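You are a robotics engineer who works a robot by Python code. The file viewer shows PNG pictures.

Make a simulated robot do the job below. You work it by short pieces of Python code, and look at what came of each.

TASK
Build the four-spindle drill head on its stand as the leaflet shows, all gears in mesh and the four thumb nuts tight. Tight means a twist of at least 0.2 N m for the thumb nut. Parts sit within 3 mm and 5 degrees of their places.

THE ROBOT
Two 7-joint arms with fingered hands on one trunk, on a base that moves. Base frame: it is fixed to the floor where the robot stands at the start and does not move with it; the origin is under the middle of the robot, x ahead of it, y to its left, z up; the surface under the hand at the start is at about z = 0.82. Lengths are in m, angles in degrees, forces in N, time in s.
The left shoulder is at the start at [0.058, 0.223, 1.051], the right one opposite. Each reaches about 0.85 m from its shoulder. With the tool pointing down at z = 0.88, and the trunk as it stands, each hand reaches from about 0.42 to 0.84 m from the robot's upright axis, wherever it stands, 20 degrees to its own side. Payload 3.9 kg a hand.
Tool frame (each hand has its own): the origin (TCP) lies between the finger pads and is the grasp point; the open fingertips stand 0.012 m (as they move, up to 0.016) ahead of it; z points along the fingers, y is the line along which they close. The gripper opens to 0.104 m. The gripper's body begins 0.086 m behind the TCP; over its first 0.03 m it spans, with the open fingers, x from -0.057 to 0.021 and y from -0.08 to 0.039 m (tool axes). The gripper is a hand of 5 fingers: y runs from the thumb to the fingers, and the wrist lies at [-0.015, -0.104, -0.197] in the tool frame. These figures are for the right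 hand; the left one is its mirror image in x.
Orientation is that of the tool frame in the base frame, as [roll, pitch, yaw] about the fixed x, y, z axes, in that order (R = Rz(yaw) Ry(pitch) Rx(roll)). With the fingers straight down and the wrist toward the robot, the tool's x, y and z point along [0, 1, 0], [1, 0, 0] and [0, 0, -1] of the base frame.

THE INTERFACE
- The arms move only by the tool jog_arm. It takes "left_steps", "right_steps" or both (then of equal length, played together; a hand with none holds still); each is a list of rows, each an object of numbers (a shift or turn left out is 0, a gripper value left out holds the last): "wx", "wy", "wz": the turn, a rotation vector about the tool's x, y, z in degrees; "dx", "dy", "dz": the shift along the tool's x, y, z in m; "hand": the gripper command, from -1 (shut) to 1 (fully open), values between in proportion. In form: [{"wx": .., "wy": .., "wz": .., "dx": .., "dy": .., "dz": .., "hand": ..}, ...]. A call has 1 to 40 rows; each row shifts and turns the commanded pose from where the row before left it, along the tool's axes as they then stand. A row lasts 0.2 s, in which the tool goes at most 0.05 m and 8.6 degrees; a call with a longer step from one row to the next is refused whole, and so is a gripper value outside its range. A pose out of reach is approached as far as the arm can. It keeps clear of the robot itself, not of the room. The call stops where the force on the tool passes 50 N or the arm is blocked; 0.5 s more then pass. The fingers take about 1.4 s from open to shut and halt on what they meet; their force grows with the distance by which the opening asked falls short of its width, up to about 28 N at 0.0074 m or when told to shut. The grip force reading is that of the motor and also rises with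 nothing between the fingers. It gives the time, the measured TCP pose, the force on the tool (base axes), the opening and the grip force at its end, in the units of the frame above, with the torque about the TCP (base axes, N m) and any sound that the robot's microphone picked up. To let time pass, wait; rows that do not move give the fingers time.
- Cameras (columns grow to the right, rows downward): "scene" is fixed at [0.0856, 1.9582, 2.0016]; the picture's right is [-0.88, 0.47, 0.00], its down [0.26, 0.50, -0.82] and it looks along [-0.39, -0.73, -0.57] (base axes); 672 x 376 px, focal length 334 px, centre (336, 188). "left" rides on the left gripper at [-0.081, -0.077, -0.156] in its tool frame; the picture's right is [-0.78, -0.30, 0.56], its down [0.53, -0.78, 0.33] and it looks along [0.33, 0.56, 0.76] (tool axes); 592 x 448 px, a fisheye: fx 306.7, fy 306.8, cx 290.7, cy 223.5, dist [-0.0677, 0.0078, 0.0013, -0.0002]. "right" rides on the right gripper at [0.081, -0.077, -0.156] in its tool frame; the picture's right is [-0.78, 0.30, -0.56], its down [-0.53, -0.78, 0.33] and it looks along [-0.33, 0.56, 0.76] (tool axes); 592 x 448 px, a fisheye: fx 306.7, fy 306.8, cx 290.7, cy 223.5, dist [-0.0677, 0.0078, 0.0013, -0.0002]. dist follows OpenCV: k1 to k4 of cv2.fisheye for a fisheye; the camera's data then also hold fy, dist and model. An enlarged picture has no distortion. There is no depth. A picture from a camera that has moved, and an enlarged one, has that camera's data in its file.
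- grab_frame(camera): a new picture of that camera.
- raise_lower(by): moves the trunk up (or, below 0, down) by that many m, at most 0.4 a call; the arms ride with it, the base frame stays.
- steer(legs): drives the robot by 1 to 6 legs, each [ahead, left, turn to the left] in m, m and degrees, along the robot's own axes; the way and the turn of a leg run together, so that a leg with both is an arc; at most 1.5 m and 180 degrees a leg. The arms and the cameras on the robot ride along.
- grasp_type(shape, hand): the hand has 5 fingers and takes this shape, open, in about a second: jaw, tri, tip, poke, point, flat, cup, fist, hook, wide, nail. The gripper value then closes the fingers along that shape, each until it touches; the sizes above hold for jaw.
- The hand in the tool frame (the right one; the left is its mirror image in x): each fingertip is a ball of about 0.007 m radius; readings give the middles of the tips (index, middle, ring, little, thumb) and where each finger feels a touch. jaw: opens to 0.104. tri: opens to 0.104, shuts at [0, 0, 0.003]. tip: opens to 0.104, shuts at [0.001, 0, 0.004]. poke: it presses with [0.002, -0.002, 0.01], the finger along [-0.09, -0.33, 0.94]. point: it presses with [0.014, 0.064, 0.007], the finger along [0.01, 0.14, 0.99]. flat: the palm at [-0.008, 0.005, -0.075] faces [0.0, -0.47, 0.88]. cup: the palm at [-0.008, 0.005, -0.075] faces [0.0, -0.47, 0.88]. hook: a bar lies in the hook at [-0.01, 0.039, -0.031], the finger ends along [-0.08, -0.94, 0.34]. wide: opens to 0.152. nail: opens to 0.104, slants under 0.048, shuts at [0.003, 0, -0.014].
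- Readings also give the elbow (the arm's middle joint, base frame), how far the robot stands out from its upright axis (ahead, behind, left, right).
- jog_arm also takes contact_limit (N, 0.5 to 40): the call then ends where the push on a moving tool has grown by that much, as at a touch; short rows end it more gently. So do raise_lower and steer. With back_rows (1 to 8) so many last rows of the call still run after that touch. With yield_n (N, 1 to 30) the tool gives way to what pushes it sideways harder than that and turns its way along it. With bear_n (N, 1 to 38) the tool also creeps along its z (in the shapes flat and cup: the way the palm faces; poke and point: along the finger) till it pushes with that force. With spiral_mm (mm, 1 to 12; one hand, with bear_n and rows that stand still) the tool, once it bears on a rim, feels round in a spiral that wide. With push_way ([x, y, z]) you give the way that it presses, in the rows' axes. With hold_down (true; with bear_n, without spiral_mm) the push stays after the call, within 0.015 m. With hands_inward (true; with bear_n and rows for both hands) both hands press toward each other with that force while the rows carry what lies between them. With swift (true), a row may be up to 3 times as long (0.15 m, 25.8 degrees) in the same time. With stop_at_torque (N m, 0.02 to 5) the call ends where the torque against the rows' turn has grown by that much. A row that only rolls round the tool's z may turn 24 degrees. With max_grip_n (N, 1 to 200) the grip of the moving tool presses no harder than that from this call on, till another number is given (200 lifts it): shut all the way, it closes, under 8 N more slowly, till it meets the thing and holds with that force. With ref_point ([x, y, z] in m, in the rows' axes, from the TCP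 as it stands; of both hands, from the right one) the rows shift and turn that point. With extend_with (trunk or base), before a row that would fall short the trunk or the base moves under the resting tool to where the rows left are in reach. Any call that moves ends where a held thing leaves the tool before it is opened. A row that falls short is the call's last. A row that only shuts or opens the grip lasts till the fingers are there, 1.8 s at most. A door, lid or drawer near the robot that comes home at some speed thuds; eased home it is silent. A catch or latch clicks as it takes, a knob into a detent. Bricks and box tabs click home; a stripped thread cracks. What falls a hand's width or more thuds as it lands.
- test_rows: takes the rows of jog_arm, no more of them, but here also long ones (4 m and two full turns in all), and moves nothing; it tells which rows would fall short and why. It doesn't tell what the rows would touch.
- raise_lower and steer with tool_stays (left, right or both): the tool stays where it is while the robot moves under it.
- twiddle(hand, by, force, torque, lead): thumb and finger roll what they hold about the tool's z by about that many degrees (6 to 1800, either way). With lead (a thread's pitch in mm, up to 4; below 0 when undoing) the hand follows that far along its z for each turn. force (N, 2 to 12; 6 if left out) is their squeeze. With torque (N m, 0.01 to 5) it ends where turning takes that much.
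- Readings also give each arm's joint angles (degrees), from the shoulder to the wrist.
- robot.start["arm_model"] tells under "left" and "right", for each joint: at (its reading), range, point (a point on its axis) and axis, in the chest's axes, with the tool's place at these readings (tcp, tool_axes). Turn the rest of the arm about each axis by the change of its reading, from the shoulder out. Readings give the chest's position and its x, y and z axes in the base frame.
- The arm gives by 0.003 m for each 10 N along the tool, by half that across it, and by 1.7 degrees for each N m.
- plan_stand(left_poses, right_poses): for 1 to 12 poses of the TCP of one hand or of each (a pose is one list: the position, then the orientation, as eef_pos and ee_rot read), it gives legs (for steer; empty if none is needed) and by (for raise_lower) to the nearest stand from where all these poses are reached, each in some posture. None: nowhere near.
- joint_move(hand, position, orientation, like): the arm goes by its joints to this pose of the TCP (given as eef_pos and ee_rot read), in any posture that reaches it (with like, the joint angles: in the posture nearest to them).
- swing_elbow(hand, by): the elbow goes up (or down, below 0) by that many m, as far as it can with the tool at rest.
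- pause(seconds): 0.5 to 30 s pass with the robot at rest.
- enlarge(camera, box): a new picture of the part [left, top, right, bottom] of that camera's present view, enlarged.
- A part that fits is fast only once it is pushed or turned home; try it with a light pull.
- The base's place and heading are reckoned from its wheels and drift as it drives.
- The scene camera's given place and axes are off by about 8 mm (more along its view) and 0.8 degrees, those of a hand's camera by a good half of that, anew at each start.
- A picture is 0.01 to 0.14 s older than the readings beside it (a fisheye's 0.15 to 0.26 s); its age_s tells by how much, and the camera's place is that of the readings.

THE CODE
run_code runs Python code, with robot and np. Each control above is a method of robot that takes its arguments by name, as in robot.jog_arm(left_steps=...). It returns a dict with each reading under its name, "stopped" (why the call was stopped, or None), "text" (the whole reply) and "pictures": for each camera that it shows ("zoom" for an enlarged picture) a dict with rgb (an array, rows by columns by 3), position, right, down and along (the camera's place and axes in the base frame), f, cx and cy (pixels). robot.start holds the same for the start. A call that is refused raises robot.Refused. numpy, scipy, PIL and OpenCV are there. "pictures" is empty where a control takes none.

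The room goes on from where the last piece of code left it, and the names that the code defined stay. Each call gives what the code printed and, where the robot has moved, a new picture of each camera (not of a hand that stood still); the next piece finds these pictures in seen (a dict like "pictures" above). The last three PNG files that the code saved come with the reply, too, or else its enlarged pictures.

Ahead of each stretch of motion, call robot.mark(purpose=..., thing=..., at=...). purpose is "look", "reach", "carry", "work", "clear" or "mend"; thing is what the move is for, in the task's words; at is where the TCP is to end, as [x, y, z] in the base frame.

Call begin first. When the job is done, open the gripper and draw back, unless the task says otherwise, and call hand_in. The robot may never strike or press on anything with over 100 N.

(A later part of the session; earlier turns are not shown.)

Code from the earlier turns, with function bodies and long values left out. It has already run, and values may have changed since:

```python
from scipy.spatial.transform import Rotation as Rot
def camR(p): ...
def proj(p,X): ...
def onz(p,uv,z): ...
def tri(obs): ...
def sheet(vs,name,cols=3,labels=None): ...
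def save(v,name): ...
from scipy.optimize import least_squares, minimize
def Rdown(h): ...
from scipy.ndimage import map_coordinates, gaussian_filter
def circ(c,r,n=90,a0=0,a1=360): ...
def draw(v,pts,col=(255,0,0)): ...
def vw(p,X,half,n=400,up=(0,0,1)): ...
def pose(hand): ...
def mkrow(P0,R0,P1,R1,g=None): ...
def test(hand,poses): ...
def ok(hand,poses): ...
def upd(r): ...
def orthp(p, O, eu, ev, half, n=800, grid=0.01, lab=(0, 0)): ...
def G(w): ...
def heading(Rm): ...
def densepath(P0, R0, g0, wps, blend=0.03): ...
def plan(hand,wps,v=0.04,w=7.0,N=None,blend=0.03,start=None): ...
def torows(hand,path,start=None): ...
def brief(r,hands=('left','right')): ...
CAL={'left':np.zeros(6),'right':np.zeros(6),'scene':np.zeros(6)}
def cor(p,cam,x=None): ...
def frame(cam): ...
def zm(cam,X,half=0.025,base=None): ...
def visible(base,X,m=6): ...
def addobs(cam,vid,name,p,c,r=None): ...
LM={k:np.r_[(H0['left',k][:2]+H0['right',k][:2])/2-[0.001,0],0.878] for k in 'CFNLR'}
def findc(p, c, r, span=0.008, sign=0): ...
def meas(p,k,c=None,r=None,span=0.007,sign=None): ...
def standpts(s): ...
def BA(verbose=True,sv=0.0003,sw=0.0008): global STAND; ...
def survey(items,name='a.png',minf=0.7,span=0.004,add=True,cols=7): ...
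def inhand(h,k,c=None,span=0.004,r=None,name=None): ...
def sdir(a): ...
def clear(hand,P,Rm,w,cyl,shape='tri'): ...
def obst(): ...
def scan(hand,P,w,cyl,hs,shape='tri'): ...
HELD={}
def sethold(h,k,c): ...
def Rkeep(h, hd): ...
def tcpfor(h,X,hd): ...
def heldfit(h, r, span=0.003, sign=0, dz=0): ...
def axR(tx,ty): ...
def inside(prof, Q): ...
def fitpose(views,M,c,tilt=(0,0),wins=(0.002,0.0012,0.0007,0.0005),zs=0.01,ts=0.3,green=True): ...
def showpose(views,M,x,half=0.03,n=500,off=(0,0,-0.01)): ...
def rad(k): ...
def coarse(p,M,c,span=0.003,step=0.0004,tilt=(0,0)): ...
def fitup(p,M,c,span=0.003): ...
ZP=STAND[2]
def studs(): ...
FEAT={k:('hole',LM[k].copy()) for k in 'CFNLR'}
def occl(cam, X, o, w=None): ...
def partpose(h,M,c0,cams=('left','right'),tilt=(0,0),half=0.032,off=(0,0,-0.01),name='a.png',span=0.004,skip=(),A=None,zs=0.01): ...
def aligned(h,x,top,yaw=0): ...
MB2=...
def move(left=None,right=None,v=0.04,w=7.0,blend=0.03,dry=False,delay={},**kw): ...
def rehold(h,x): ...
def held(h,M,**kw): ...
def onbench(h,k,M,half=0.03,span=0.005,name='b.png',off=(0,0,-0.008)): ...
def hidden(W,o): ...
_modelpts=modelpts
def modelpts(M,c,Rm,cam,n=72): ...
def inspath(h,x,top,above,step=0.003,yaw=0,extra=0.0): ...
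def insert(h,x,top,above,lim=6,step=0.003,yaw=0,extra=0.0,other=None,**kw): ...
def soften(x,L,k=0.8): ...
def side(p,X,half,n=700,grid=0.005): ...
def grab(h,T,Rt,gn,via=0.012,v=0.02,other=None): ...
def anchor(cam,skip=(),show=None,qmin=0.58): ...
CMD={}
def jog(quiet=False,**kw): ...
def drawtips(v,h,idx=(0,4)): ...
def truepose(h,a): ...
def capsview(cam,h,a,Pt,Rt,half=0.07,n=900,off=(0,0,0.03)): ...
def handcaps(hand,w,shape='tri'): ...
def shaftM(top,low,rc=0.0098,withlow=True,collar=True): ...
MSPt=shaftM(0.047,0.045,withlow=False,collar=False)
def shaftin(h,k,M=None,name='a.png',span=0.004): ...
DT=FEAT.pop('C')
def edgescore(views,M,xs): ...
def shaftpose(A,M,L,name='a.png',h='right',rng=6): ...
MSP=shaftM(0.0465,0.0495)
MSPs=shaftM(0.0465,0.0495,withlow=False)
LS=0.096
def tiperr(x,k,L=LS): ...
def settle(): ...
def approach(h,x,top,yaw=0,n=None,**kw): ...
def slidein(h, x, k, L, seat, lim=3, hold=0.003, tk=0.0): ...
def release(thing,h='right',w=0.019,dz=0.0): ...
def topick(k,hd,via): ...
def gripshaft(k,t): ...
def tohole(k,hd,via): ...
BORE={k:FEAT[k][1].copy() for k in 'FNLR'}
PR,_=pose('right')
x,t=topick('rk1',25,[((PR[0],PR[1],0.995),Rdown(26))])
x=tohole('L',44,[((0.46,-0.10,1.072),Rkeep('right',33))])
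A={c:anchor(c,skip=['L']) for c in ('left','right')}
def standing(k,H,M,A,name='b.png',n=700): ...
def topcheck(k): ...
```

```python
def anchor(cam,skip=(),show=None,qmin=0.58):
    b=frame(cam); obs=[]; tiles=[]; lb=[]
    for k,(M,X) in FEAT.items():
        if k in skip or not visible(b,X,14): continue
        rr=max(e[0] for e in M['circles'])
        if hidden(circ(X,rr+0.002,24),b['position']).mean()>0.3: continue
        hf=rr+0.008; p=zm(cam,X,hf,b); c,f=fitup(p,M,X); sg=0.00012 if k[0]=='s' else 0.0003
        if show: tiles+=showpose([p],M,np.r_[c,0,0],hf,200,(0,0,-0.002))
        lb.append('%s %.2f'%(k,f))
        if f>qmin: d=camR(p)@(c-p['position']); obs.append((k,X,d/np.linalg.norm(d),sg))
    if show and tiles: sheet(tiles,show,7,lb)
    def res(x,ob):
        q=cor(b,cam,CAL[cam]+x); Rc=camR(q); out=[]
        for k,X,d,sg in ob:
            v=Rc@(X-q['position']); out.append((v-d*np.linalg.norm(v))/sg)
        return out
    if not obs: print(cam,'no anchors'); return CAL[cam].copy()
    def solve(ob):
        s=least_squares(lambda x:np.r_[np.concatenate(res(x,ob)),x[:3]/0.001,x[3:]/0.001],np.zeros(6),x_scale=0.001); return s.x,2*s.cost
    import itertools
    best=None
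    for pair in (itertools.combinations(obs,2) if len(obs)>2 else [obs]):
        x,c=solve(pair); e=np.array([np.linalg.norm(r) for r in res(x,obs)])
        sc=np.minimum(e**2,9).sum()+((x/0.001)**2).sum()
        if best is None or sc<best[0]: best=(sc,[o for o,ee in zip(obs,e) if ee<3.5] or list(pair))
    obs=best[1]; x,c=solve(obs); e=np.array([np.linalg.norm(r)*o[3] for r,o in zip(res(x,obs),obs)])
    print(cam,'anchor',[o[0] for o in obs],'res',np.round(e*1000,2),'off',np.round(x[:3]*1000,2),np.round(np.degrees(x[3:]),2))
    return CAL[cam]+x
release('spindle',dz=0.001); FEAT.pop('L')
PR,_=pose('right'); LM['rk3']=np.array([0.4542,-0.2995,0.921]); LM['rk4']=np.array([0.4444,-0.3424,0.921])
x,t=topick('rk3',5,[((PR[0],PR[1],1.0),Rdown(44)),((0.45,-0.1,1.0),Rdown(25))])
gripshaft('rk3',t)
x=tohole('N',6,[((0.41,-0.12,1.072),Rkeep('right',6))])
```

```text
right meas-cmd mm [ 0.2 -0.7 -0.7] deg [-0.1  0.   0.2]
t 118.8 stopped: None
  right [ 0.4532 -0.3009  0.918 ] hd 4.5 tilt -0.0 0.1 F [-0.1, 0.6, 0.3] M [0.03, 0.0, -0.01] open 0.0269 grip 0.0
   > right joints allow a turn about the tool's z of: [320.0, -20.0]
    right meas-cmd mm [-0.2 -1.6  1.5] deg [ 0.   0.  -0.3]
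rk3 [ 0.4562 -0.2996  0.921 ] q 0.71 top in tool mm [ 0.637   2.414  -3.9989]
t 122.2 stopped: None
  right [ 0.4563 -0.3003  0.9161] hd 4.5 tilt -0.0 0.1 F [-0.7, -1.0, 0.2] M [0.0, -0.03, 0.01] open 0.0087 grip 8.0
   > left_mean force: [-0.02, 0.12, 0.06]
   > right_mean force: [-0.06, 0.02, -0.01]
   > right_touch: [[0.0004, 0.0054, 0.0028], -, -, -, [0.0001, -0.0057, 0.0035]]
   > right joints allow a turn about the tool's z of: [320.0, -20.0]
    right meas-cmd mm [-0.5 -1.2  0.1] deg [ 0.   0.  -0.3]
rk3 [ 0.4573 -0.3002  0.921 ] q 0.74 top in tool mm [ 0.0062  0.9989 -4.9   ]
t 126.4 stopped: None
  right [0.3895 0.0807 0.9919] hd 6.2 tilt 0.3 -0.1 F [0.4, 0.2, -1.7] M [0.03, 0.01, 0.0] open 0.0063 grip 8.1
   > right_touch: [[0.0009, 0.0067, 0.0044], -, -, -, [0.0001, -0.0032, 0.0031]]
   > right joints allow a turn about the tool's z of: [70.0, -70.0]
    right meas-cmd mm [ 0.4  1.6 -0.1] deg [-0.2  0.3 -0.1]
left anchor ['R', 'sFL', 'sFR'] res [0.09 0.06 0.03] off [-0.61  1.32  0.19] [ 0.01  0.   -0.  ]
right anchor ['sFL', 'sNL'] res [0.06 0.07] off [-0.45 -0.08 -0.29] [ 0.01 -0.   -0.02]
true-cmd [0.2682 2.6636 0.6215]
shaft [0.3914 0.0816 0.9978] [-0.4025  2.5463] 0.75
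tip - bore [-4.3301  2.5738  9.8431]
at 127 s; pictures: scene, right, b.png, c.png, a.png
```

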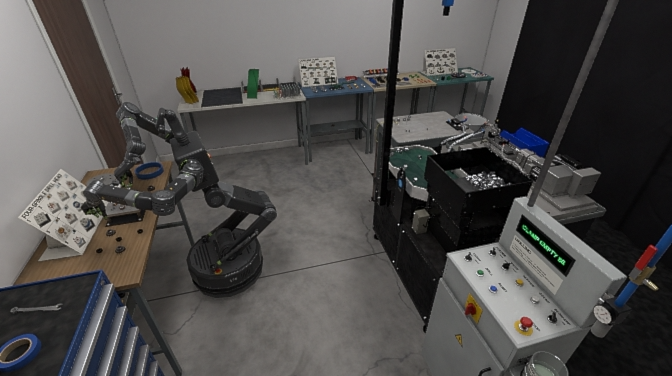

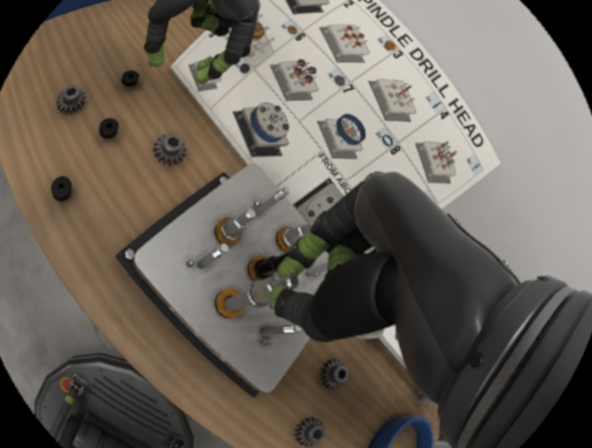

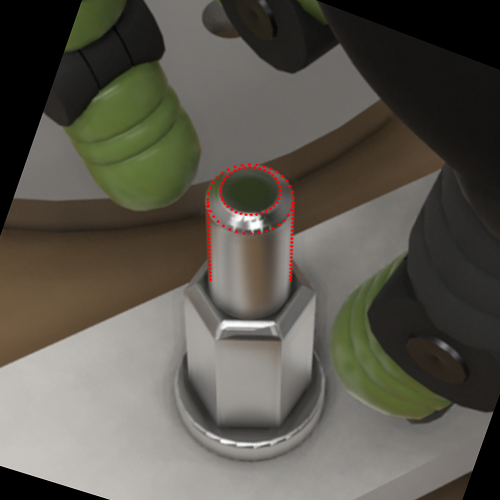

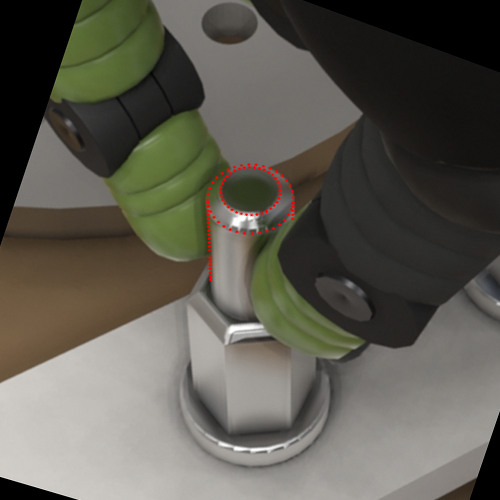

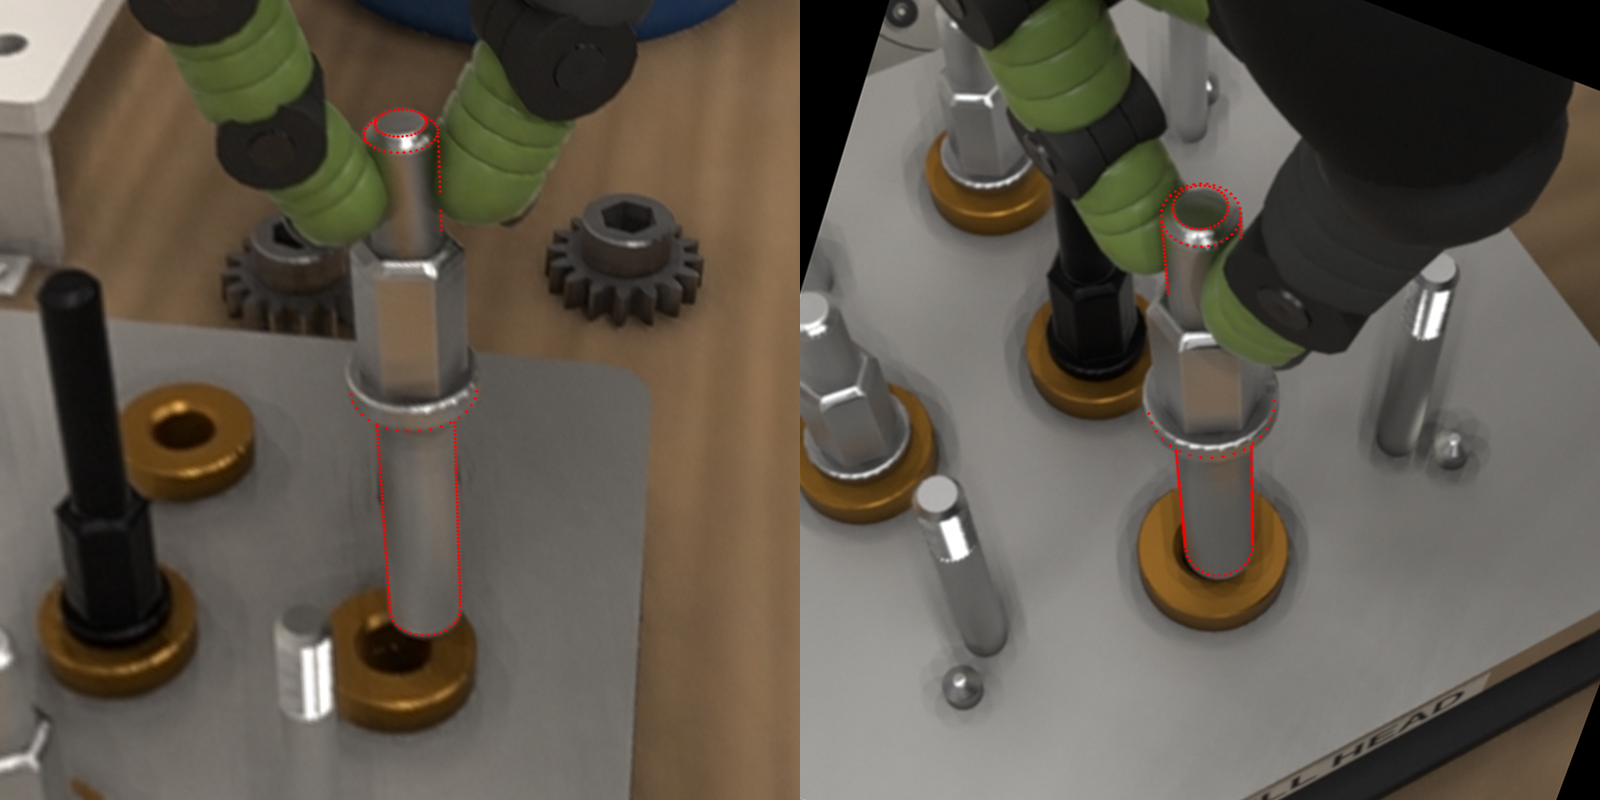

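```python
robot.mark(purpose='carry',thing='spindle',at=(FEAT['N'][1]+[0,0,0.044]).tolist())
r=slidein('right',x,'N',LS,0.0465,lim=4,tk=0.8)
e=topcheck('N')
```

```text
t 130.2 stopped: None
  right [0.3904 0.0771 0.9367] hd 6.2 tilt -2.0 0.1 F [0.2, 0.3, -1.3] M [0.0, -0.04, 0.0] open 0.0063 grip 8.1
   > right_touch: [[0.0013, 0.0068, 0.0048], -, -, -, [-0.0009, -0.0037, 0.0025]]
   > right joints allow a turn about the tool's z of: [60.0, -70.0]
    right meas-cmd mm [0.7 1.  1. ] deg [-0.1  0.1 -0.1]
to go mm [ 0.4492 -0.9813  0.4073]
left anchor ['sFL', 'sNL', 'sFR'] res [0.06 0.07 0.04] off [-0.67  1.46 -0.22] [0.03 0.01 0.  ]
right anchor ['sFL', 'sNL'] res [0.03 0.03] off [ 1.58 -0.32  0.19] [ 0.   -0.02 -0.01]
shaft [0.3911 0.078  0.9426] [0.5623 0.0557] 0.78
top - seat [-0.348  -0.3881  4.1027]
at 130 s; pictures: scene, right, b.png
```

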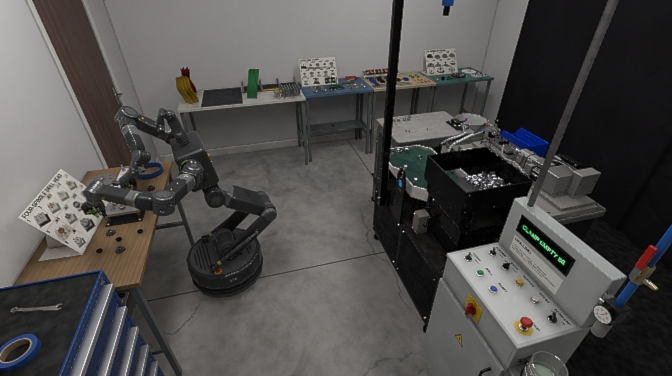

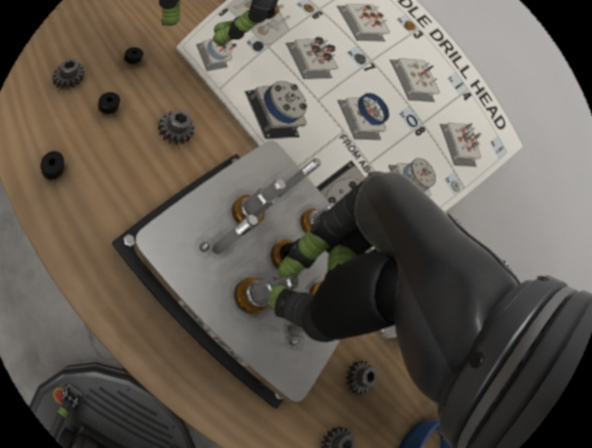

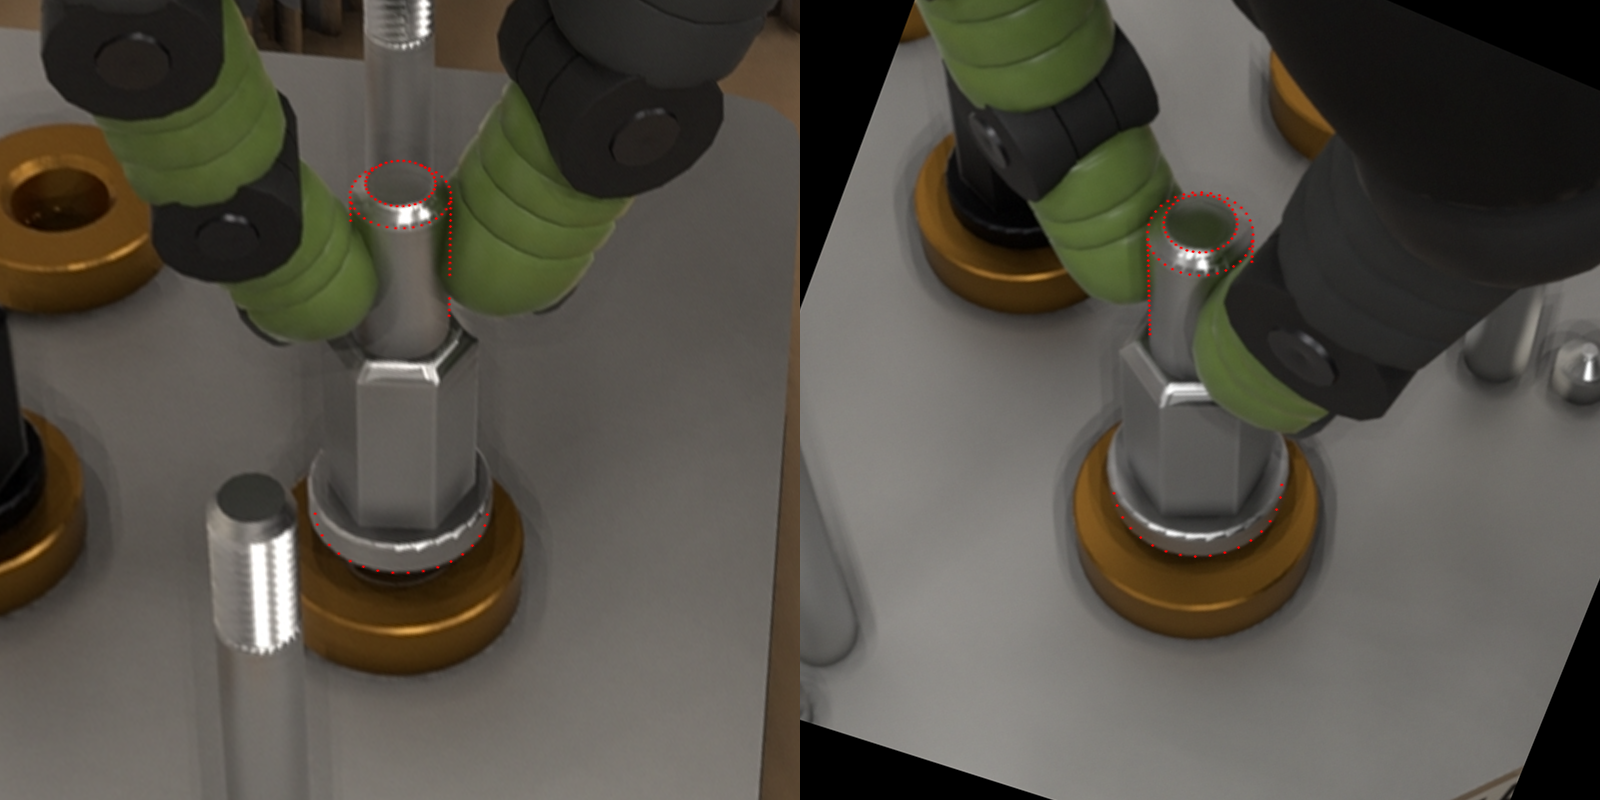

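```python
release('spindle',dz=0.001)
MB3=dict(circles=[(0.0135,0),(0.014,-0.0005,'near'),(0.014,-0.008,'near')],sides=[(0.014,-0.0075,-0.001)],prof=MB2['prof']+[(0,0.0035,-1,-1,0.0098,0.0098),(0.0035,0.027,-1,-1,0.008,0.008),(0.027,0.06,-1,-1,0.005,0.005)])
for k in 'CFLN': FEAT[k]=(MB3,BORE[k])
PR,_=pose('right'); LM['rk4']=np.array([0.446,-0.3425,0.921])
x,t=topick('rk4',8,[((PR[0],PR[1],1.0),Rdown(6)),((0.42,-0.12,1.0),Rdown(7))])
gripshaft('rk4',t)
x=tohole('R',27,[((0.435,-0.17,1.068),Rkeep('right',18))])
```

```text
right meas-cmd mm [0.4 0.7 1.6] deg [-0.   0.1 -0.1]
t 136.1 stopped: None
  right [ 0.4481 -0.3431  0.9176] hd 7.9 tilt -0.1 -0.1 F [0.5, -0.6, -0.5] M [-0.01, 0.0, -0.03] open 0.0256 grip 0.1
   > right joints allow a turn about the tool's z of: [330.0, -10.0]
    right meas-cmd mm [0.9 0.5 2.7] deg [-0.1 -0.  -0.2]
rk4 [ 0.4458 -0.342   0.921 ] q 0.76 top in tool mm [ 1.4064 -2.1203 -3.4062]
t 138.7 stopped: None
  right [ 0.4478 -0.3437  0.9161] hd 7.9 tilt -0.1 -0.1 F [-0.4, -0.4, 0.9] M [0.02, 0.01, -0.02] open 0.0053 grip 8.1
   > left_mean force: [-0.13, -0.03, -0.14]
   > right_mean force: [-0.04, 0.01, -0.05]
   > right_touch: [[-0.0002, 0.0047, 0.0038], -, -, -, [-0.0007, -0.0062, 0.0027]]
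   > right joints allow a turn about the tool's z of: [330.0, -10.0]
    right meas-cmd mm [ 1.7 -0.5  2.3] deg [-0.1 -0.  -0.2]
rk4 [ 0.4473 -0.3428  0.921 ] q 0.61 top in tool mm [ 0.9443 -0.4024 -4.9024]
t 143.1 stopped: None
  right [0.4281 0.0174 0.9903] hd 26.9 tilt -0.1 -0.2 F [0.7, -0.8, -0.8] M [-0.01, 0.0, 0.0] open 0.0062 grip 8.1
   > right_touch: [[-0.0002, 0.0039, 0.0035], -, -, -, [-0.0009, -0.0055, 0.0028]]
   > right joints allow a turn about the tool's z of: [330.0, -40.0]
    right meas-cmd mm [ 1.1 -0.1 -0.1] deg [-0.2 -0.1 -0.3]
left anchor ['N', 'sFL', 'sNL', 'sFR', 'C', 'F', 'L'] res [0.19 0.04 0.1  0.01 0.6  0.34 0.43] off [-0.62  1.52 -0.32] [ 0.03  0.02 -0.02]
right anchor ['N', 'sFL', 'sNL', 'sNR', 'C', 'F', 'L'] res [0.25 0.09 0.04 0.11 0.46 0.54 0.53] off [-1.04  0.43  0.02] [-0.01  0.05 -0.02]
true-cmd [-0.8623  1.6243 -0.8645]
shaft [0.4276 0.0189 0.9963] [-0.7168  2.0328] 0.85
tip - bore [-4.9067 -0.1352  8.3875]
at 144 s; pictures: scene, right, b.png, c.png, a.png
```

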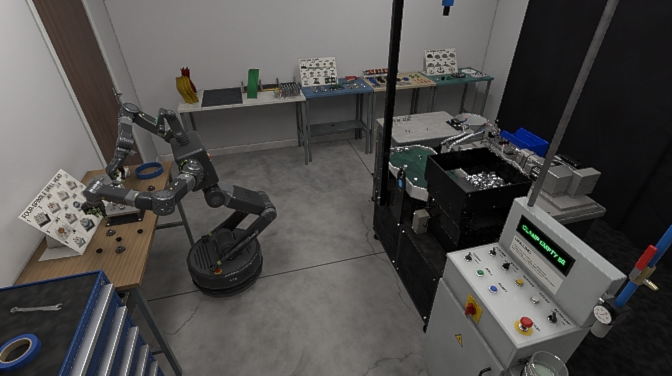

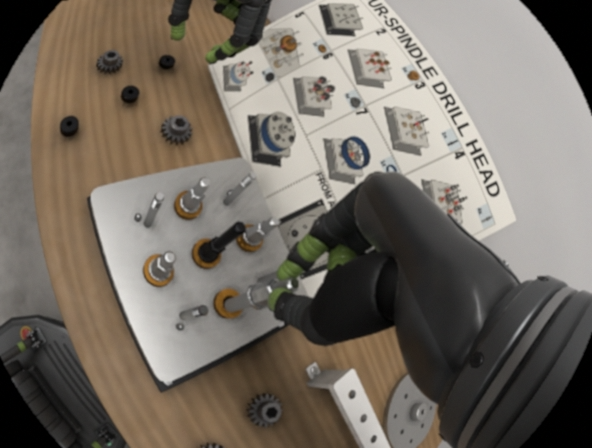

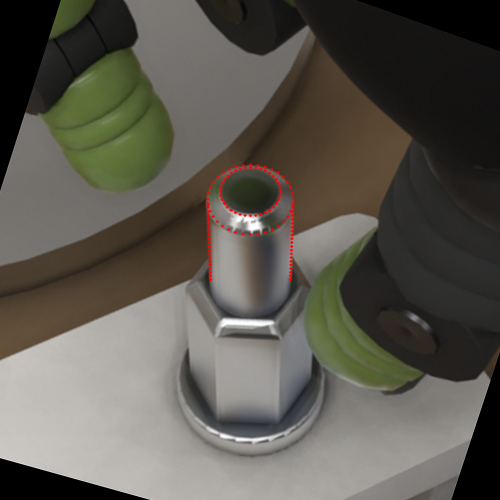

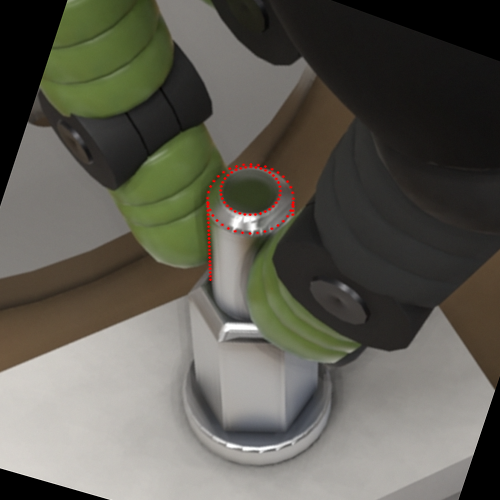

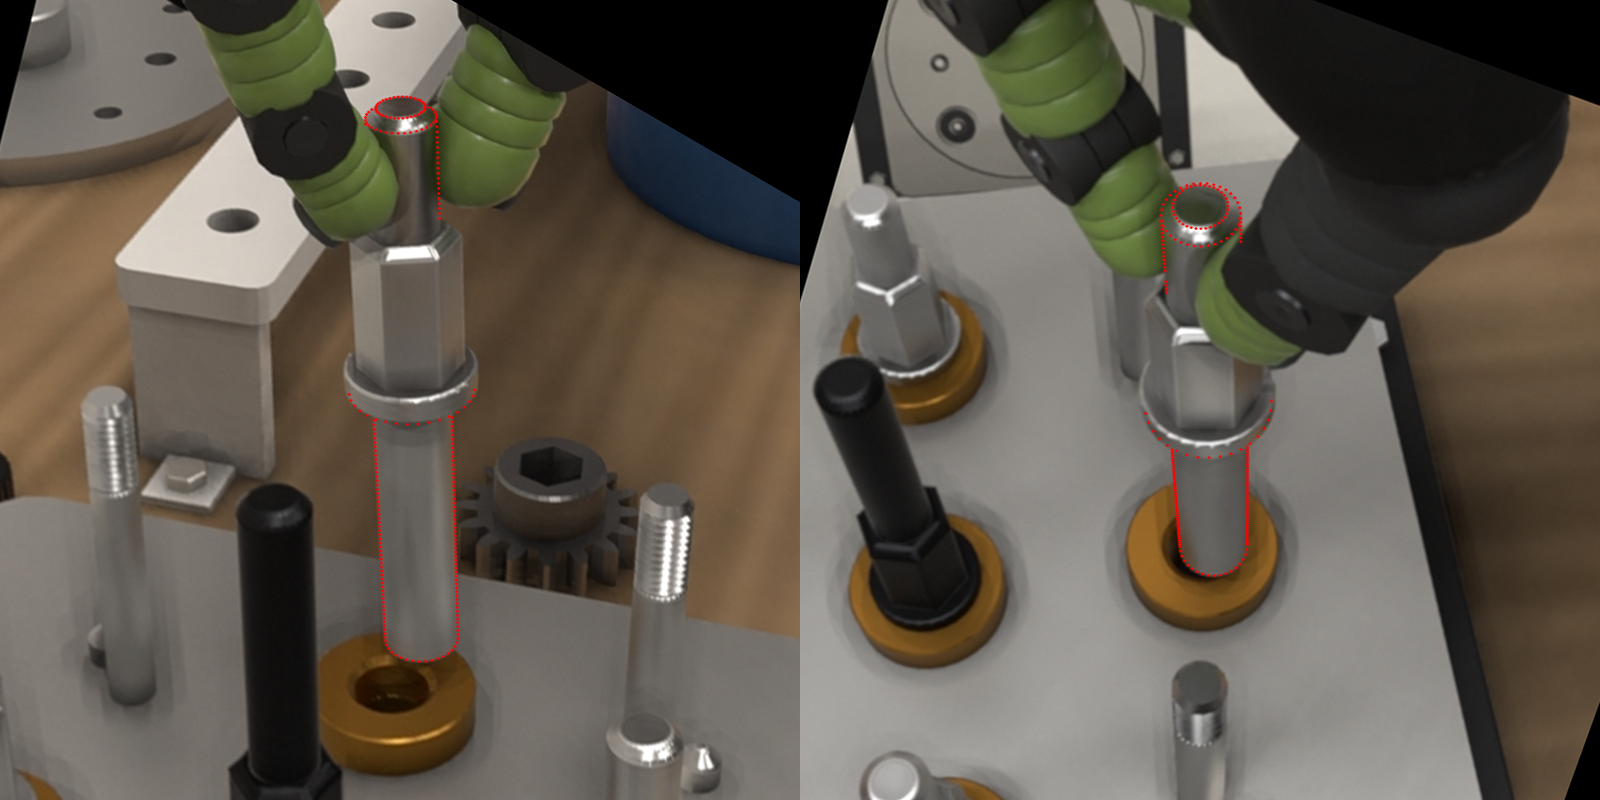

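```python
robot.mark(purpose='carry',thing='spindle',at=(FEAT['R'][1]+[0,0,0.044]).tolist())
r=slidein('right',x,'R',LS,0.0465,lim=4,tk=0.8)
e=topcheck('R')
```

```text
t 146.8 stopped: None
  right [0.43   0.0174 0.9343] hd 27.1 tilt -1.5 -0.6 F [-0.5, -0.6, -1.1] M [-0.01, 0.02, -0.02] open 0.0063 grip 7.8
   > right_touch: [[-0.0002, 0.0039, 0.0035], -, -, -, [0.0001, -0.0063, 0.0024]]
   > right joints allow a turn about the tool's z of: [330.0, -40.0]
    right meas-cmd mm [ 1.3  0.7 -1.3] deg [-0.5  0.1 -0.1]
to go mm [ 1.2292 -0.3942 -1.2669]
left anchor ['N', 'sFL', 'sNL', 'sFR', 'C', 'F', 'L'] res [0.2  0.04 0.1  0.02 0.59 0.37 0.43] off [-0.93  1.45 -0.21] [ 0.04  0.03 -0.01]
right anchor ['N', 'sFL', 'sNL', 'sNR', 'C', 'F', 'L'] res [0.22 0.08 0.13 0.09 0.3  0.51 0.34] off [ 1.96 -0.87 -1.3 ] [ 0.01  0.02 -0.03]
shaft [0.4298 0.0171 0.9427] [0.7916 0.9162] 0.78
top - seat [ 0.7232 -0.7365  4.1909]
at 147 s; pictures: scene, right, b.png
```

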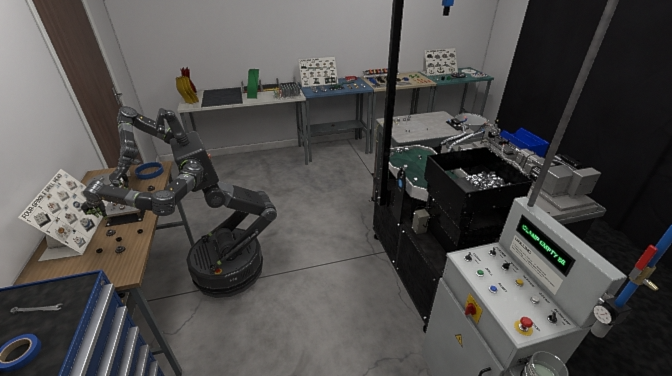

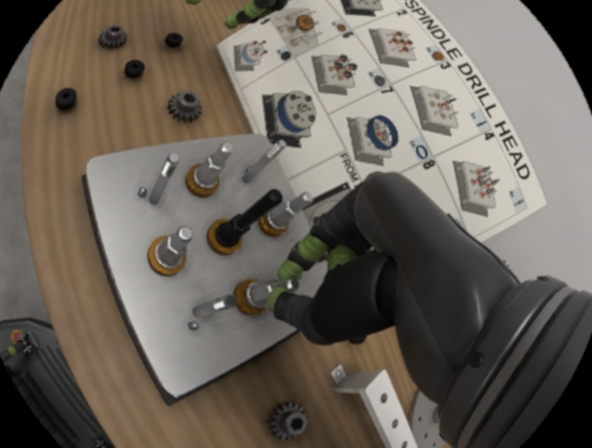

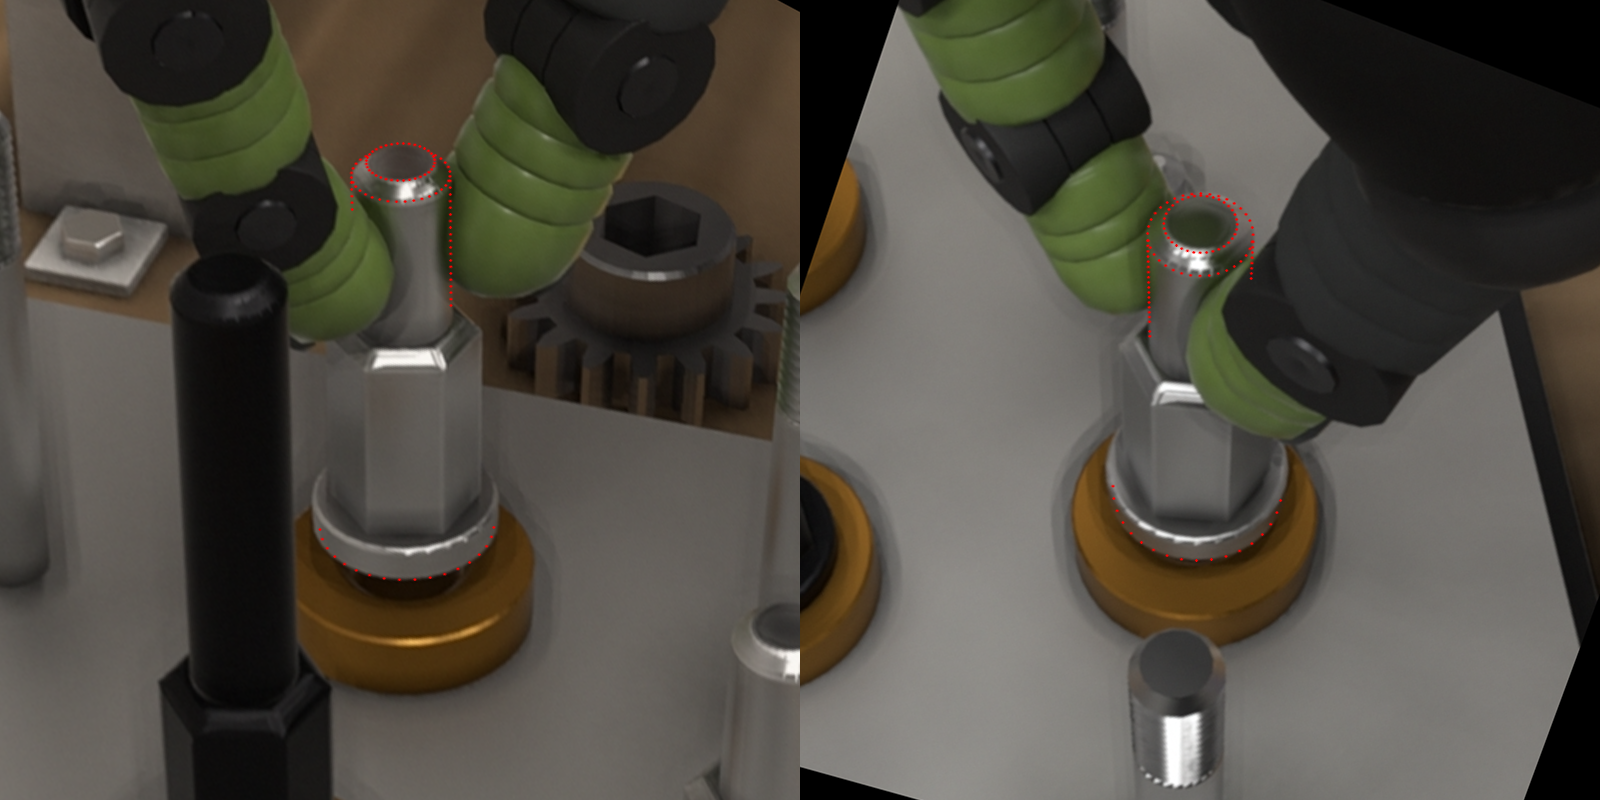

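```python
release('spindle',dz=0.001); FEAT['R']=(MB3,BORE['R'])
cyl=obst(); cyl['drive']=(*LM['C'][:2],0.005,ZP+0.081); cyl.update({j:(*LM[j][:2],0.005,ZP+0.0545) for j in 'FNLR'})
for k in 'CFNLR':
    c2={a:b for a,b in cyl.items() if a!=k and not(k=='C' and a=='drive')}; print(k)
    scan('left',LM[k]+[0,0,0.036],0.030,c2,range(-110,61,5)); scan('right',LM[k]+[0,0,0.036],0.030,c2,range(-70,66,5))
A={c:anchor(c) for c in ('left','right')}
g0=np.array([0.5235,0.228,0.835])
pl=cor(zm('left',g0,0.035),'left',A['left']); pr=cor(zm('right',g0,0.035),'right',A['right'])
vs=[vw(p,g0,0.03,700) for p in (pl,pr)]; sheet(vs,'a.png',2)
```

```text
right meas-cmd mm [ 0.7 -0.7  0.2] deg [-0.4  0.2 -0.4]
C
left -110:-5 -105:-3 -100:-0 -95:-2 -90:-2 -85:-2 -80:0 -75:3 -70:1 -65:1 -60:0 -55:-0 -50:1 -45:2 -40:1 -35:-2 -30:-5 -25:-6 -20:-5 -15:-3 -10:-0 -5:-2 0:-2 5:-2 10:0 15:3 20:1 25:1 30:0 35:-0 40:1 45:2 50:1 55:-2 60:-5
right -70:2 -65:1 -60:-0 -55:0 -50:1 -45:1 -40:2 -35:-0 -30:-2 -25:-2 -20:-2 -15:-1 -10:-4 -5:-5 0:-6 5:-5 10:-2 15:2 20:2 25:1 30:-0 35:0 40:1 45:1 50:2 55:-0 60:-2 65:-2
F
left -110:-4 -105:-7 -100:-9 -95:-9 -90:-6 -85:-3 -80:-1 -75:2 -70:5 -65:8 -60:11 -55:14 -50:13 -45:9 -40:6 -35:3 -30:0 -25:-2 -20:-4 -15:-6 -10:-6 -5:-4 0:-2 5:1 10:1 15:1 20:1 25:-1 30:-3 35:-6 40:-7 45:-7 50:-4 55:-1 60:-4
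right -70:-7 -65:-7 -60:-6 -55:-3 -50:-0 -45:1 -40:1 -35:1 -30:0 -25:-2 -20:-4 -15:-6 -10:-6 -5:-4 0:-2 5:1 10:3 15:7 20:10 25:13 30:14 35:11 40:7 45:4 50:1 55:-1 60:-4 65:-6
N
left -110:-10 -105:-11 -100:-8 -95:-5 -90:-7 -85:-9 -80:-11 -75:-10 -70:-6 -65:-2 -60:-3 -55:-4 -50:-3 -45:-1 -40:0 -35:-4 -30:-8 -25:-12 -20:-11 -15:-7 -10:-3 -5:-5 0:-6 5:-4 10:-2 15:-4 20:-6 25:-7 30:-7 35:-4 40:-1 45:-3 50:-6 55:-10 60:-11
right -70:-2 -65:-2 -60:-5 -55:-7 -50:-7 -45:-6 -40:-3 -35:-2 -30:-5 -25:-6 -20:-5 -15:-3 -10:-8 -5:-12 0:-12 5:-7 10:-3 15:1 20:-1 25:-3 30:-4 35:-3 40:-3 45:-7 50:-10 55:-10 60:-9 65:-7
L
left -110:-11 -105:-7 -100:-3 -95:-5 -90:-6 -85:-4 -80:-2 -75:-4 -70:-6 -65:-7 -60:-7 -55:-4 -50:-1 -45:-3 -40:-6 -35:-10 -30:-11 -25:-7 -20:-4 -15:-7 -10:-9 -5:-9 0:-6 5:-3 10:-1 15:2 20:5 25:8 30:11 35:14 40:13 45:9 50:6 55:3 60:0
right -70:-1 -65:-3 -60:-4 -55:-3 -50:-3 -45:-7 -40:-10 -35:-10 -30:-9 -25:-7 -20:-5 -15:-8 -10:-12 -5:-9 0:-5 5:-3 10:-2 15:-5 20:-7 25:-7 30:-6 35:-3 40:-0 45:1 50:1 55:1 60:0 65:-2
R
left -110:-4 -105:-6 -100:-6 -95:-4 -90:-2 -85:1 -80:1 -75:1 -70:1 -65:-1 -60:-3 -55:-6 -50:-7 -45:-7 -40:-4 -35:-1 -30:-4 -25:-6 -20:-10 -15:-11 -10:-8 -5:-5 0:-7 5:-9 10:-11 15:-10 20:-6 25:-2 30:-3 35:-4 40:-3 45:-1 50:0 55:-4 60:-8
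right -70:10 -65:13 -60:14 -55:11 -50:7 -45:4 -40:1 -35:-1 -30:-4 -25:-6 -20:-9 -15:-9 -10:-7 -5:-4 0:-8 5:-11 10:-9 15:-6 20:-2 25:-2 30:-5 35:-7 40:-7 45:-6 50:-3 55:-2 60:-5 65:-6
left anchor ['N', 'R', 'sFL', 'sNL', 'C', 'F', 'L'] res [0.19 0.17 0.04 0.1  0.6  0.36 0.42] off [-0.69  1.56 -0.21] [ 0.03  0.03 -0.01]
right anchor ['N', 'R', 'sFL', 'sNL', 'sNR', 'C', 'F', 'L'] res [0.22 0.16 0.1  0.09 0.05 0.4  0.43 0.43] off [ 0.17 -1.28 -0.37] [ 0.    0.03 -0.04]
at 148 s; pictures: scene, right, a.png
```

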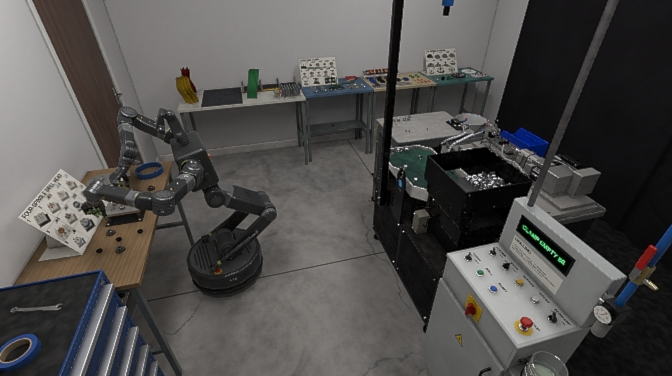

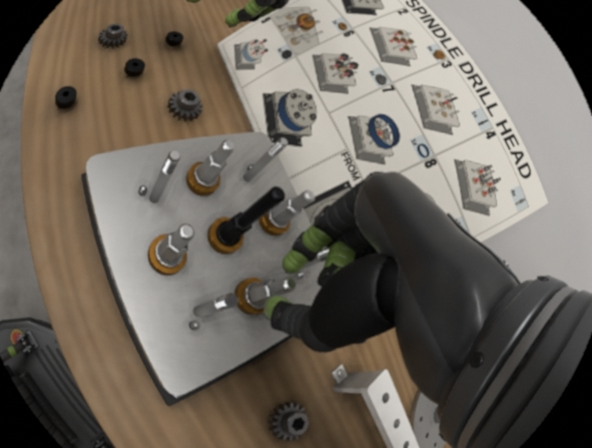

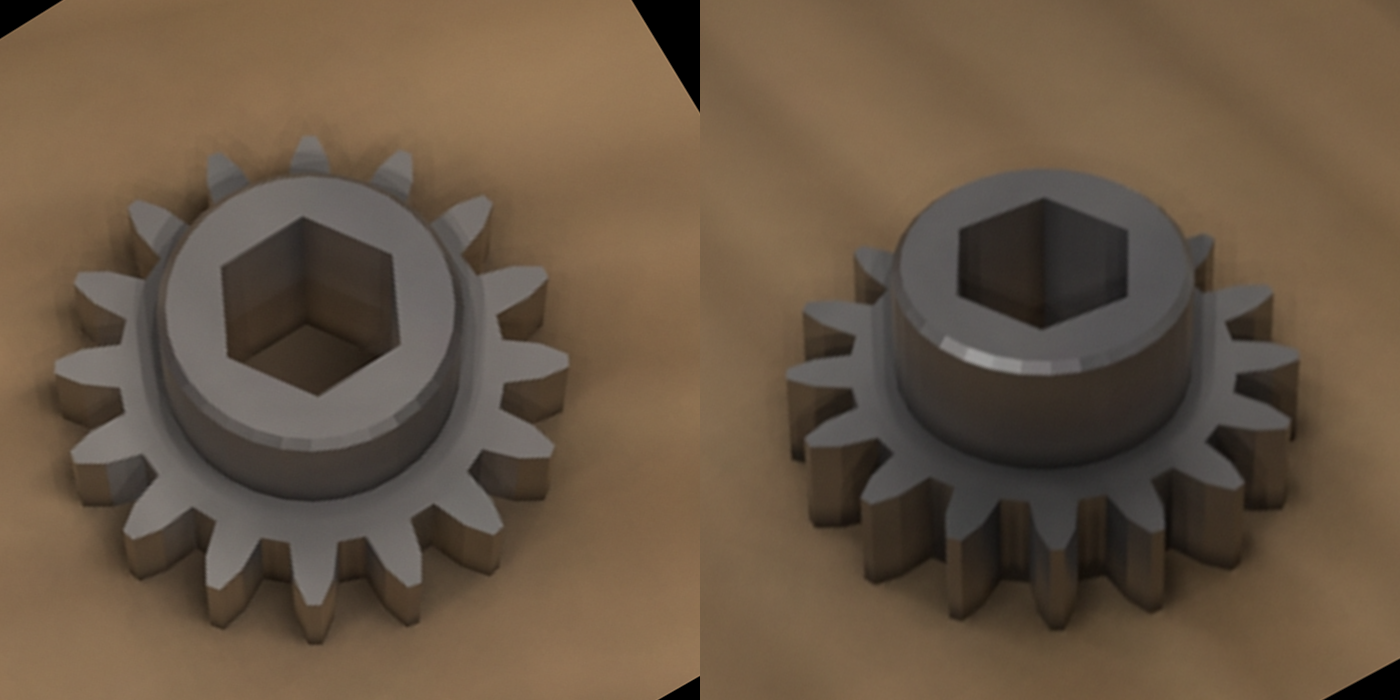

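```python
a,b=vs
Lc=[(221,267),(228,357),(319,396),(401,344),(392,254),(303,216)]; Rc_=[(343,198),(260,229),(258,295),(342,329),(428,295),(428,231)]
Q=np.array([tri([(a,u),(b,w)])[0] for u,w in zip(Lc,Rc_)]); c=Q.mean(0); print(Q,c,np.hypot(*(Q-c)[:,:2].T),np.degrees(np.arctan2((Q-c)[:,1],(Q-c)[:,0])))
for z in [0.828,0.83,0.832]:
    T_=onz(a,[(55,370),(568,364),(309,136),(314,604)],z); print(z,T_.mean(0),np.hypot(*(T_-T_.mean(0))[:,:2].T), np.degrees(np.arctan2((T_-c)[:,1],(T_-c)[:,0])))
    T_=onz(b,[(87,373),(599,360)],z); print(z,T_.mean(0))
print('hub',np.hypot(*(onz(a,[(166,306),(455,306)],c[2])-c)[:,:2].T))
for z in (0.040,0.044,0.048,0.052):
    print(z)
    for k in 'CN':
        c2={a_:b_ for a_,b_ in cyl.items() if a_!=k and not(k=='C' and a_=='drive')}
        if k=='N': scan('left',LM[k]+[0,0,z],0.030,c2,range(-70,-29,5)); scan('right',LM[k]+[0,0,z],0.030,c2,range(0,50,5));  scan('right',LM[k]+[0,0,z],0.030,c2,range(-70,50,5),'tip')
        else: scan('right',LM[k]+[0,0,z],0.030,c2,range(-45,60,5))
```

```text
[[0.5321 0.236  0.842 ]
 [0.5243 0.2388 0.8421]
 [0.5179 0.2335 0.8421]
 [0.5192 0.2253 0.8422]
 [0.5271 0.2224 0.8422]
 [0.5336 0.2277 0.842 ]] [0.5257 0.2306 0.8421] [0.0084 0.0083 0.0083 0.0084 0.0083 0.0084] [  40.1269   99.4967  160.0893 -140.4163  -80.4125  -20.2438]
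0.828 [0.5265 0.2303 0.828 ] [0.0225 0.0225 0.0226 0.0223] [  64.1901 -112.607   -23.9863  155.6986]
0.828 [0.5271 0.2318 0.828 ]
0.83 [0.5257 0.2307 0.83  ] [0.0223 0.0223 0.0225 0.0221] [  66.4654 -114.892   -24.0064  155.7315]
0.83 [0.5255 0.2305 0.83  ]
0.832 [0.5248 0.231  0.832 ] [0.0222 0.0222 0.0223 0.022 ] [  68.7726 -117.2042  -24.0284  155.7622]
0.832 [0.524  0.2291 0.832 ]
hub [0.0122 0.0121]
0.04
right -45:3 -40:3 -35:1 -30:-1 -25:-1 -20:-0 -15:1 -10:-2 -5:-4 0:-4 5:-3 10:-1 15:2 20:5 25:4 30:3 35:3 40:3 45:3 50:3 55:1
left -70:-6 -65:-2 -60:-3 -55:-3 -50:-2 -45:-0 -40:0 -35:-4 -30:-8
right 0:-12 5:-7 10:-3 15:1 20:-1 25:-3 30:-3 35:-3 40:-3 45:-7
right -70:2 -65:-1 -60:-4 -55:-6 -50:-6 -45:-5 -40:-3 -35:0 -30:-2 -25:-4 -20:-5 -15:-4 -10:-2 -5:0 0:3 5:5 10:5 15:2 20:-1 25:-3 30:-3 35:-3 40:-3 45:-7
0.044
right -45:5 -40:4 -35:2 -30:1 -25:1 -20:1 -15:2 -10:-1 -5:-2 0:-3 5:-2 10:-0 15:3 20:6 25:7 30:7 35:7 40:5 45:5 50:4 55:2
left -70:-5 -65:-2 -60:-3 -55:-3 -50:-2 -45:-0 -40:0 -35:-4 -30:-8
right 0:-12 5:-7 10:-3 15:1 20:-1 25:-3 30:-3 35:-3 40:-2 45:-6
right -70:3 -65:1 -60:-2 -55:-3 -50:-3 -45:-2 -40:-1 -35:1 -30:-2 -25:-4 -20:-5 -15:-4 -10:-2 -5:0 0:3 5:6 10:5 15:2 20:-1 25:-3 30:-3 35:-3 40:-2 45:-6
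0.048
right -45:7 -40:5 -35:3 -30:2 -25:2 -20:3 -15:3 -10:1 -5:-1 0:-1 5:-1 10:1 15:3 20:6 25:9 30:10 35:8 40:7 45:7 50:5 55:3
left -70:-4 -65:-1 -60:-3 -55:-3 -50:-2 -45:0 -40:1 -35:-4 -30:-8
right 0:-11 5:-7 10:-3 15:1 20:-0 25:-2 30:-3 35:-3 40:-1 45:-4
right -70:4 -65:3 -60:2 -55:1 -50:1 -45:1 -40:3 -35:1 -30:-2 -25:-4 -20:-5 -15:-4 -10:-2 -5:0 0:3 5:6 10:5 15:2 20:-0 25:-2 30:-3 35:-3 40:-1 45:-4
0.052
right -45:8 -40:6 -35:4 -30:4 -25:4 -20:4 -15:5 -10:2 -5:1 0:0 5:1 10:2 15:4 20:7 25:10 30:12 35:10 40:9 45:8 50:6 55:4
left -70:-1 -65:-1 -60:-3 -55:-3 -50:-2 -45:0 -40:1 -35:-3 -30:-7
right 0:-9 5:-7 10:-3 15:1 20:0 25:-2 30:-3 35:-2 40:-1 45:-1
right -70:6 -65:7 -60:6 -55:5 -50:5 -45:5 -40:5 -35:1 -30:-2 -25:-4 -20:-5 -15:-4 -10:-2 -5:0 0:3 5:6 10:6 15:3 20:0 25:-2 30:-3 35:-2 40:-1 45:-1
at 148 s; pictures: none, as the robot has not moved
```

```python
_mp_rev=_modelpts
def Rz(d): return Rot.from_euler('z',d,degrees=True).as_matrix()
def segpts(segs,step=0.0007):
    P=[];T=[]
    for a,b in segs:
        a=np.array(a,float);b=np.array(b,float); L=np.linalg.norm(b-a); n=max(1,int(L/step)); s=(np.arange(n)+0.5)/n
        P.append(a+np.outer(s,b-a)); T.append(np.tile((b-a)/L,(n,1)))
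    return np.vstack(P),np.vstack(T)
def _modelpts(M,c,Rm,cam,n=72):
    parts=[]
    if M.get('circles') or M.get('sides'): parts.append(_mp_rev(M,c,Rm,cam,n))
    if M.get('segs'):
        P,T=segpts(M['segs']); o=Rm.T@(np.array(cam)-c); d=o-P; d/=np.linalg.norm(d,axis=1)[:,None]
        vis=~inside(M['prof'],P[:,None]+d[:,None]*np.arange(0.0005,0.06,0.0005)[None,:,None]).any(1); parts.append((P[vis],T[vis]))
    return np.vstack([p[0] for p in parts]),np.vstack([p[1] for p in parts])
def pol(r,a,z): return (r*np.cos(np.radians(a)),r*np.sin(np.radians(a)),z)
def hexsegs(r,a0,z): return [(pol(r,a0+60*i,z),pol(r,a0+60*i+60,z)) for i in range(6)]
TP={16:[(16.9,2.0),(19.0,1.9),(20.3,1.55),(22.4,0.7)],24:[(26.9,2.25),(28.8,2.05),(30.2,1.65),(32.4,0.75)]}
def teethsegs(n,a0,z):
    out=[]
    for i in range(n):
        Rm=Rz(a0+360*i/n); pts=[Rm@[r/1000,w/1000,z] for r,w in TP[n]]+[Rm@[r/1000,-w/1000,z] for r,w in TP[n][::-1]]
        out+=list(zip(pts[:-1],pts[1:]))
    return out
def gearM(n,hexa=None,ta=None,hub=True):
    rr=TP[n][0][0]/1000
    M=dict(prof=[(-0.0008,0,0.0084,0.0084,0.013,0.0122),(-0.012,-0.0008,0.0084,0.0084,0.013,0.013),(-0.022,-0.012,0.0084,0.0084,rr,rr)],segs=[],circles=[])
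    if hub: M['circles']=[(0.0122,0),(0.013,-0.0008,'near'),(0.013,-0.012,'near')]; M['sides']=[(0.013,-0.011,-0.001)]
    if hexa is not None: M['segs']+=hexsegs(0.00835,hexa,0)
    if ta is not None: M['segs']+=teethsegs(n,ta,-0.012)
    return M
def hexM(a):  # origin: bushing top
    return dict(prof=[(0,0.003,-1,-1,0.0098,0.0098),(0.003,0.0265,-1,-1,0.0069,0.0069),(0.0265,0.046,-1,-1,0.0049,0.0049)],
      segs=[(pol(0.008,a+60*i,0.004),pol(0.008,a+60*i,0.025)) for i in range(6)]+hexsegs(0.008,a,0.0255)+hexsegs(0.0069,a,0.0265)+hexsegs(0.008,a,0.003))
class Sc:
    def __init__(s,p):
        s.p=p; img=gaussian_filter(p['rgb'].astype(float),(1.2,1.2,0)); s.gx=np.gradient(img,axis=1); s.gy=np.gradient(img,axis=0)
    def __call__(s,M,x):
        p=s.p; Rm=axR(*x[3:5]); Pm,Tm=modelpts(M,np.array(x[:3]),Rm,p['position']); W=x[:3]+Pm@Rm.T
        uv=proj(p,W); tv=proj(p,W+1e-4*Tm@Rm.T)-uv; tv/=np.linalg.norm(tv,axis=1)[:,None]+1e-12
        f=lambda g:np.stack([map_coordinates(g[:,:,k],[uv[:,1],uv[:,0]],order=1,mode='nearest') for k in range(3)],-1)
        e=np.linalg.norm(f(s.gx)*(-tv[:,1:2])+f(s.gy)*tv[:,0:1],axis=1); return np.sqrt(np.minimum(e,10)).mean()
def yawscan(views,mk,x,period,step=1.0,around=None,rng=8):
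    sc=[Sc(p) for p in views]; an=np.arange(0,period,step) if around is None else around+np.arange(-rng,rng+.01,step)
    s=np.array([sum(f(mk(a),x) for f in sc) for a in an]); a0=an[s.argmax()]
    fine=a0+np.arange(-step,step+1e-6,step/4); s2=np.array([sum(f(mk(a),x) for f in sc) for a in fine])
    return fine[s2.argmax()],s2.max()/np.median(s)
def shafthex(k,A,show=True):
    views=[cor(zm(c,BORE[k]+[0,0,0.018],0.028),c,A[c]) for c in A if visible(frame(c),BORE[k]+[0,0,0.018],20)]
    a=None; x=np.r_[BORE[k],0,0]
    for it in range(2):
        a,q=yawscan(views,hexM,x,60,2.0); g=np.arange(-0.001,0.00101,0.00025)
        xs=np.stack(np.meshgrid(g,g,[0],[0],[0]),-1).reshape(-1,5)+x; x=xs[edgescore(views,hexM(a),xs).argmax()]
    each=[yawscan([p],hexM,x,60,1.0,a,8)[0] for p in views]; a,q=yawscan(views,hexM,x,60,1.0,a,8)
    print('hex',k,round(a%60,1),'each',np.round(each,1),'q %.2f'%q,'axis off',np.round((x[:2]-BORE[k][:2])*1000,2))
    return a%60,showpose(views,hexM(a),x,0.022,360,(0,0,0.016))
HEX={}; tiles=[]
for k in 'CFNLR': HEX[k],t=shafthex(k,A); tiles+=t
sheet(tiles,'a.png',4)
```

```text
hex C 59.5 each [ 0.  -0.5] q 1.05 axis off [-0.75 -0.25]
hex F 39.2 each [39.5 48.2] q 1.06 axis off [0. 0.]
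hex N 52.5 each [52.8 52. ] q 1.13 axis off [ 0.  -0.5]
hex L 21.2 each [12.  21.2] q 1.07 axis off [-0.25  0.  ]
hex R 4.0 each [4.8 3.8] q 1.23 axis off [ 0.   -0.25]
at 148 s; pictures: a.png
```

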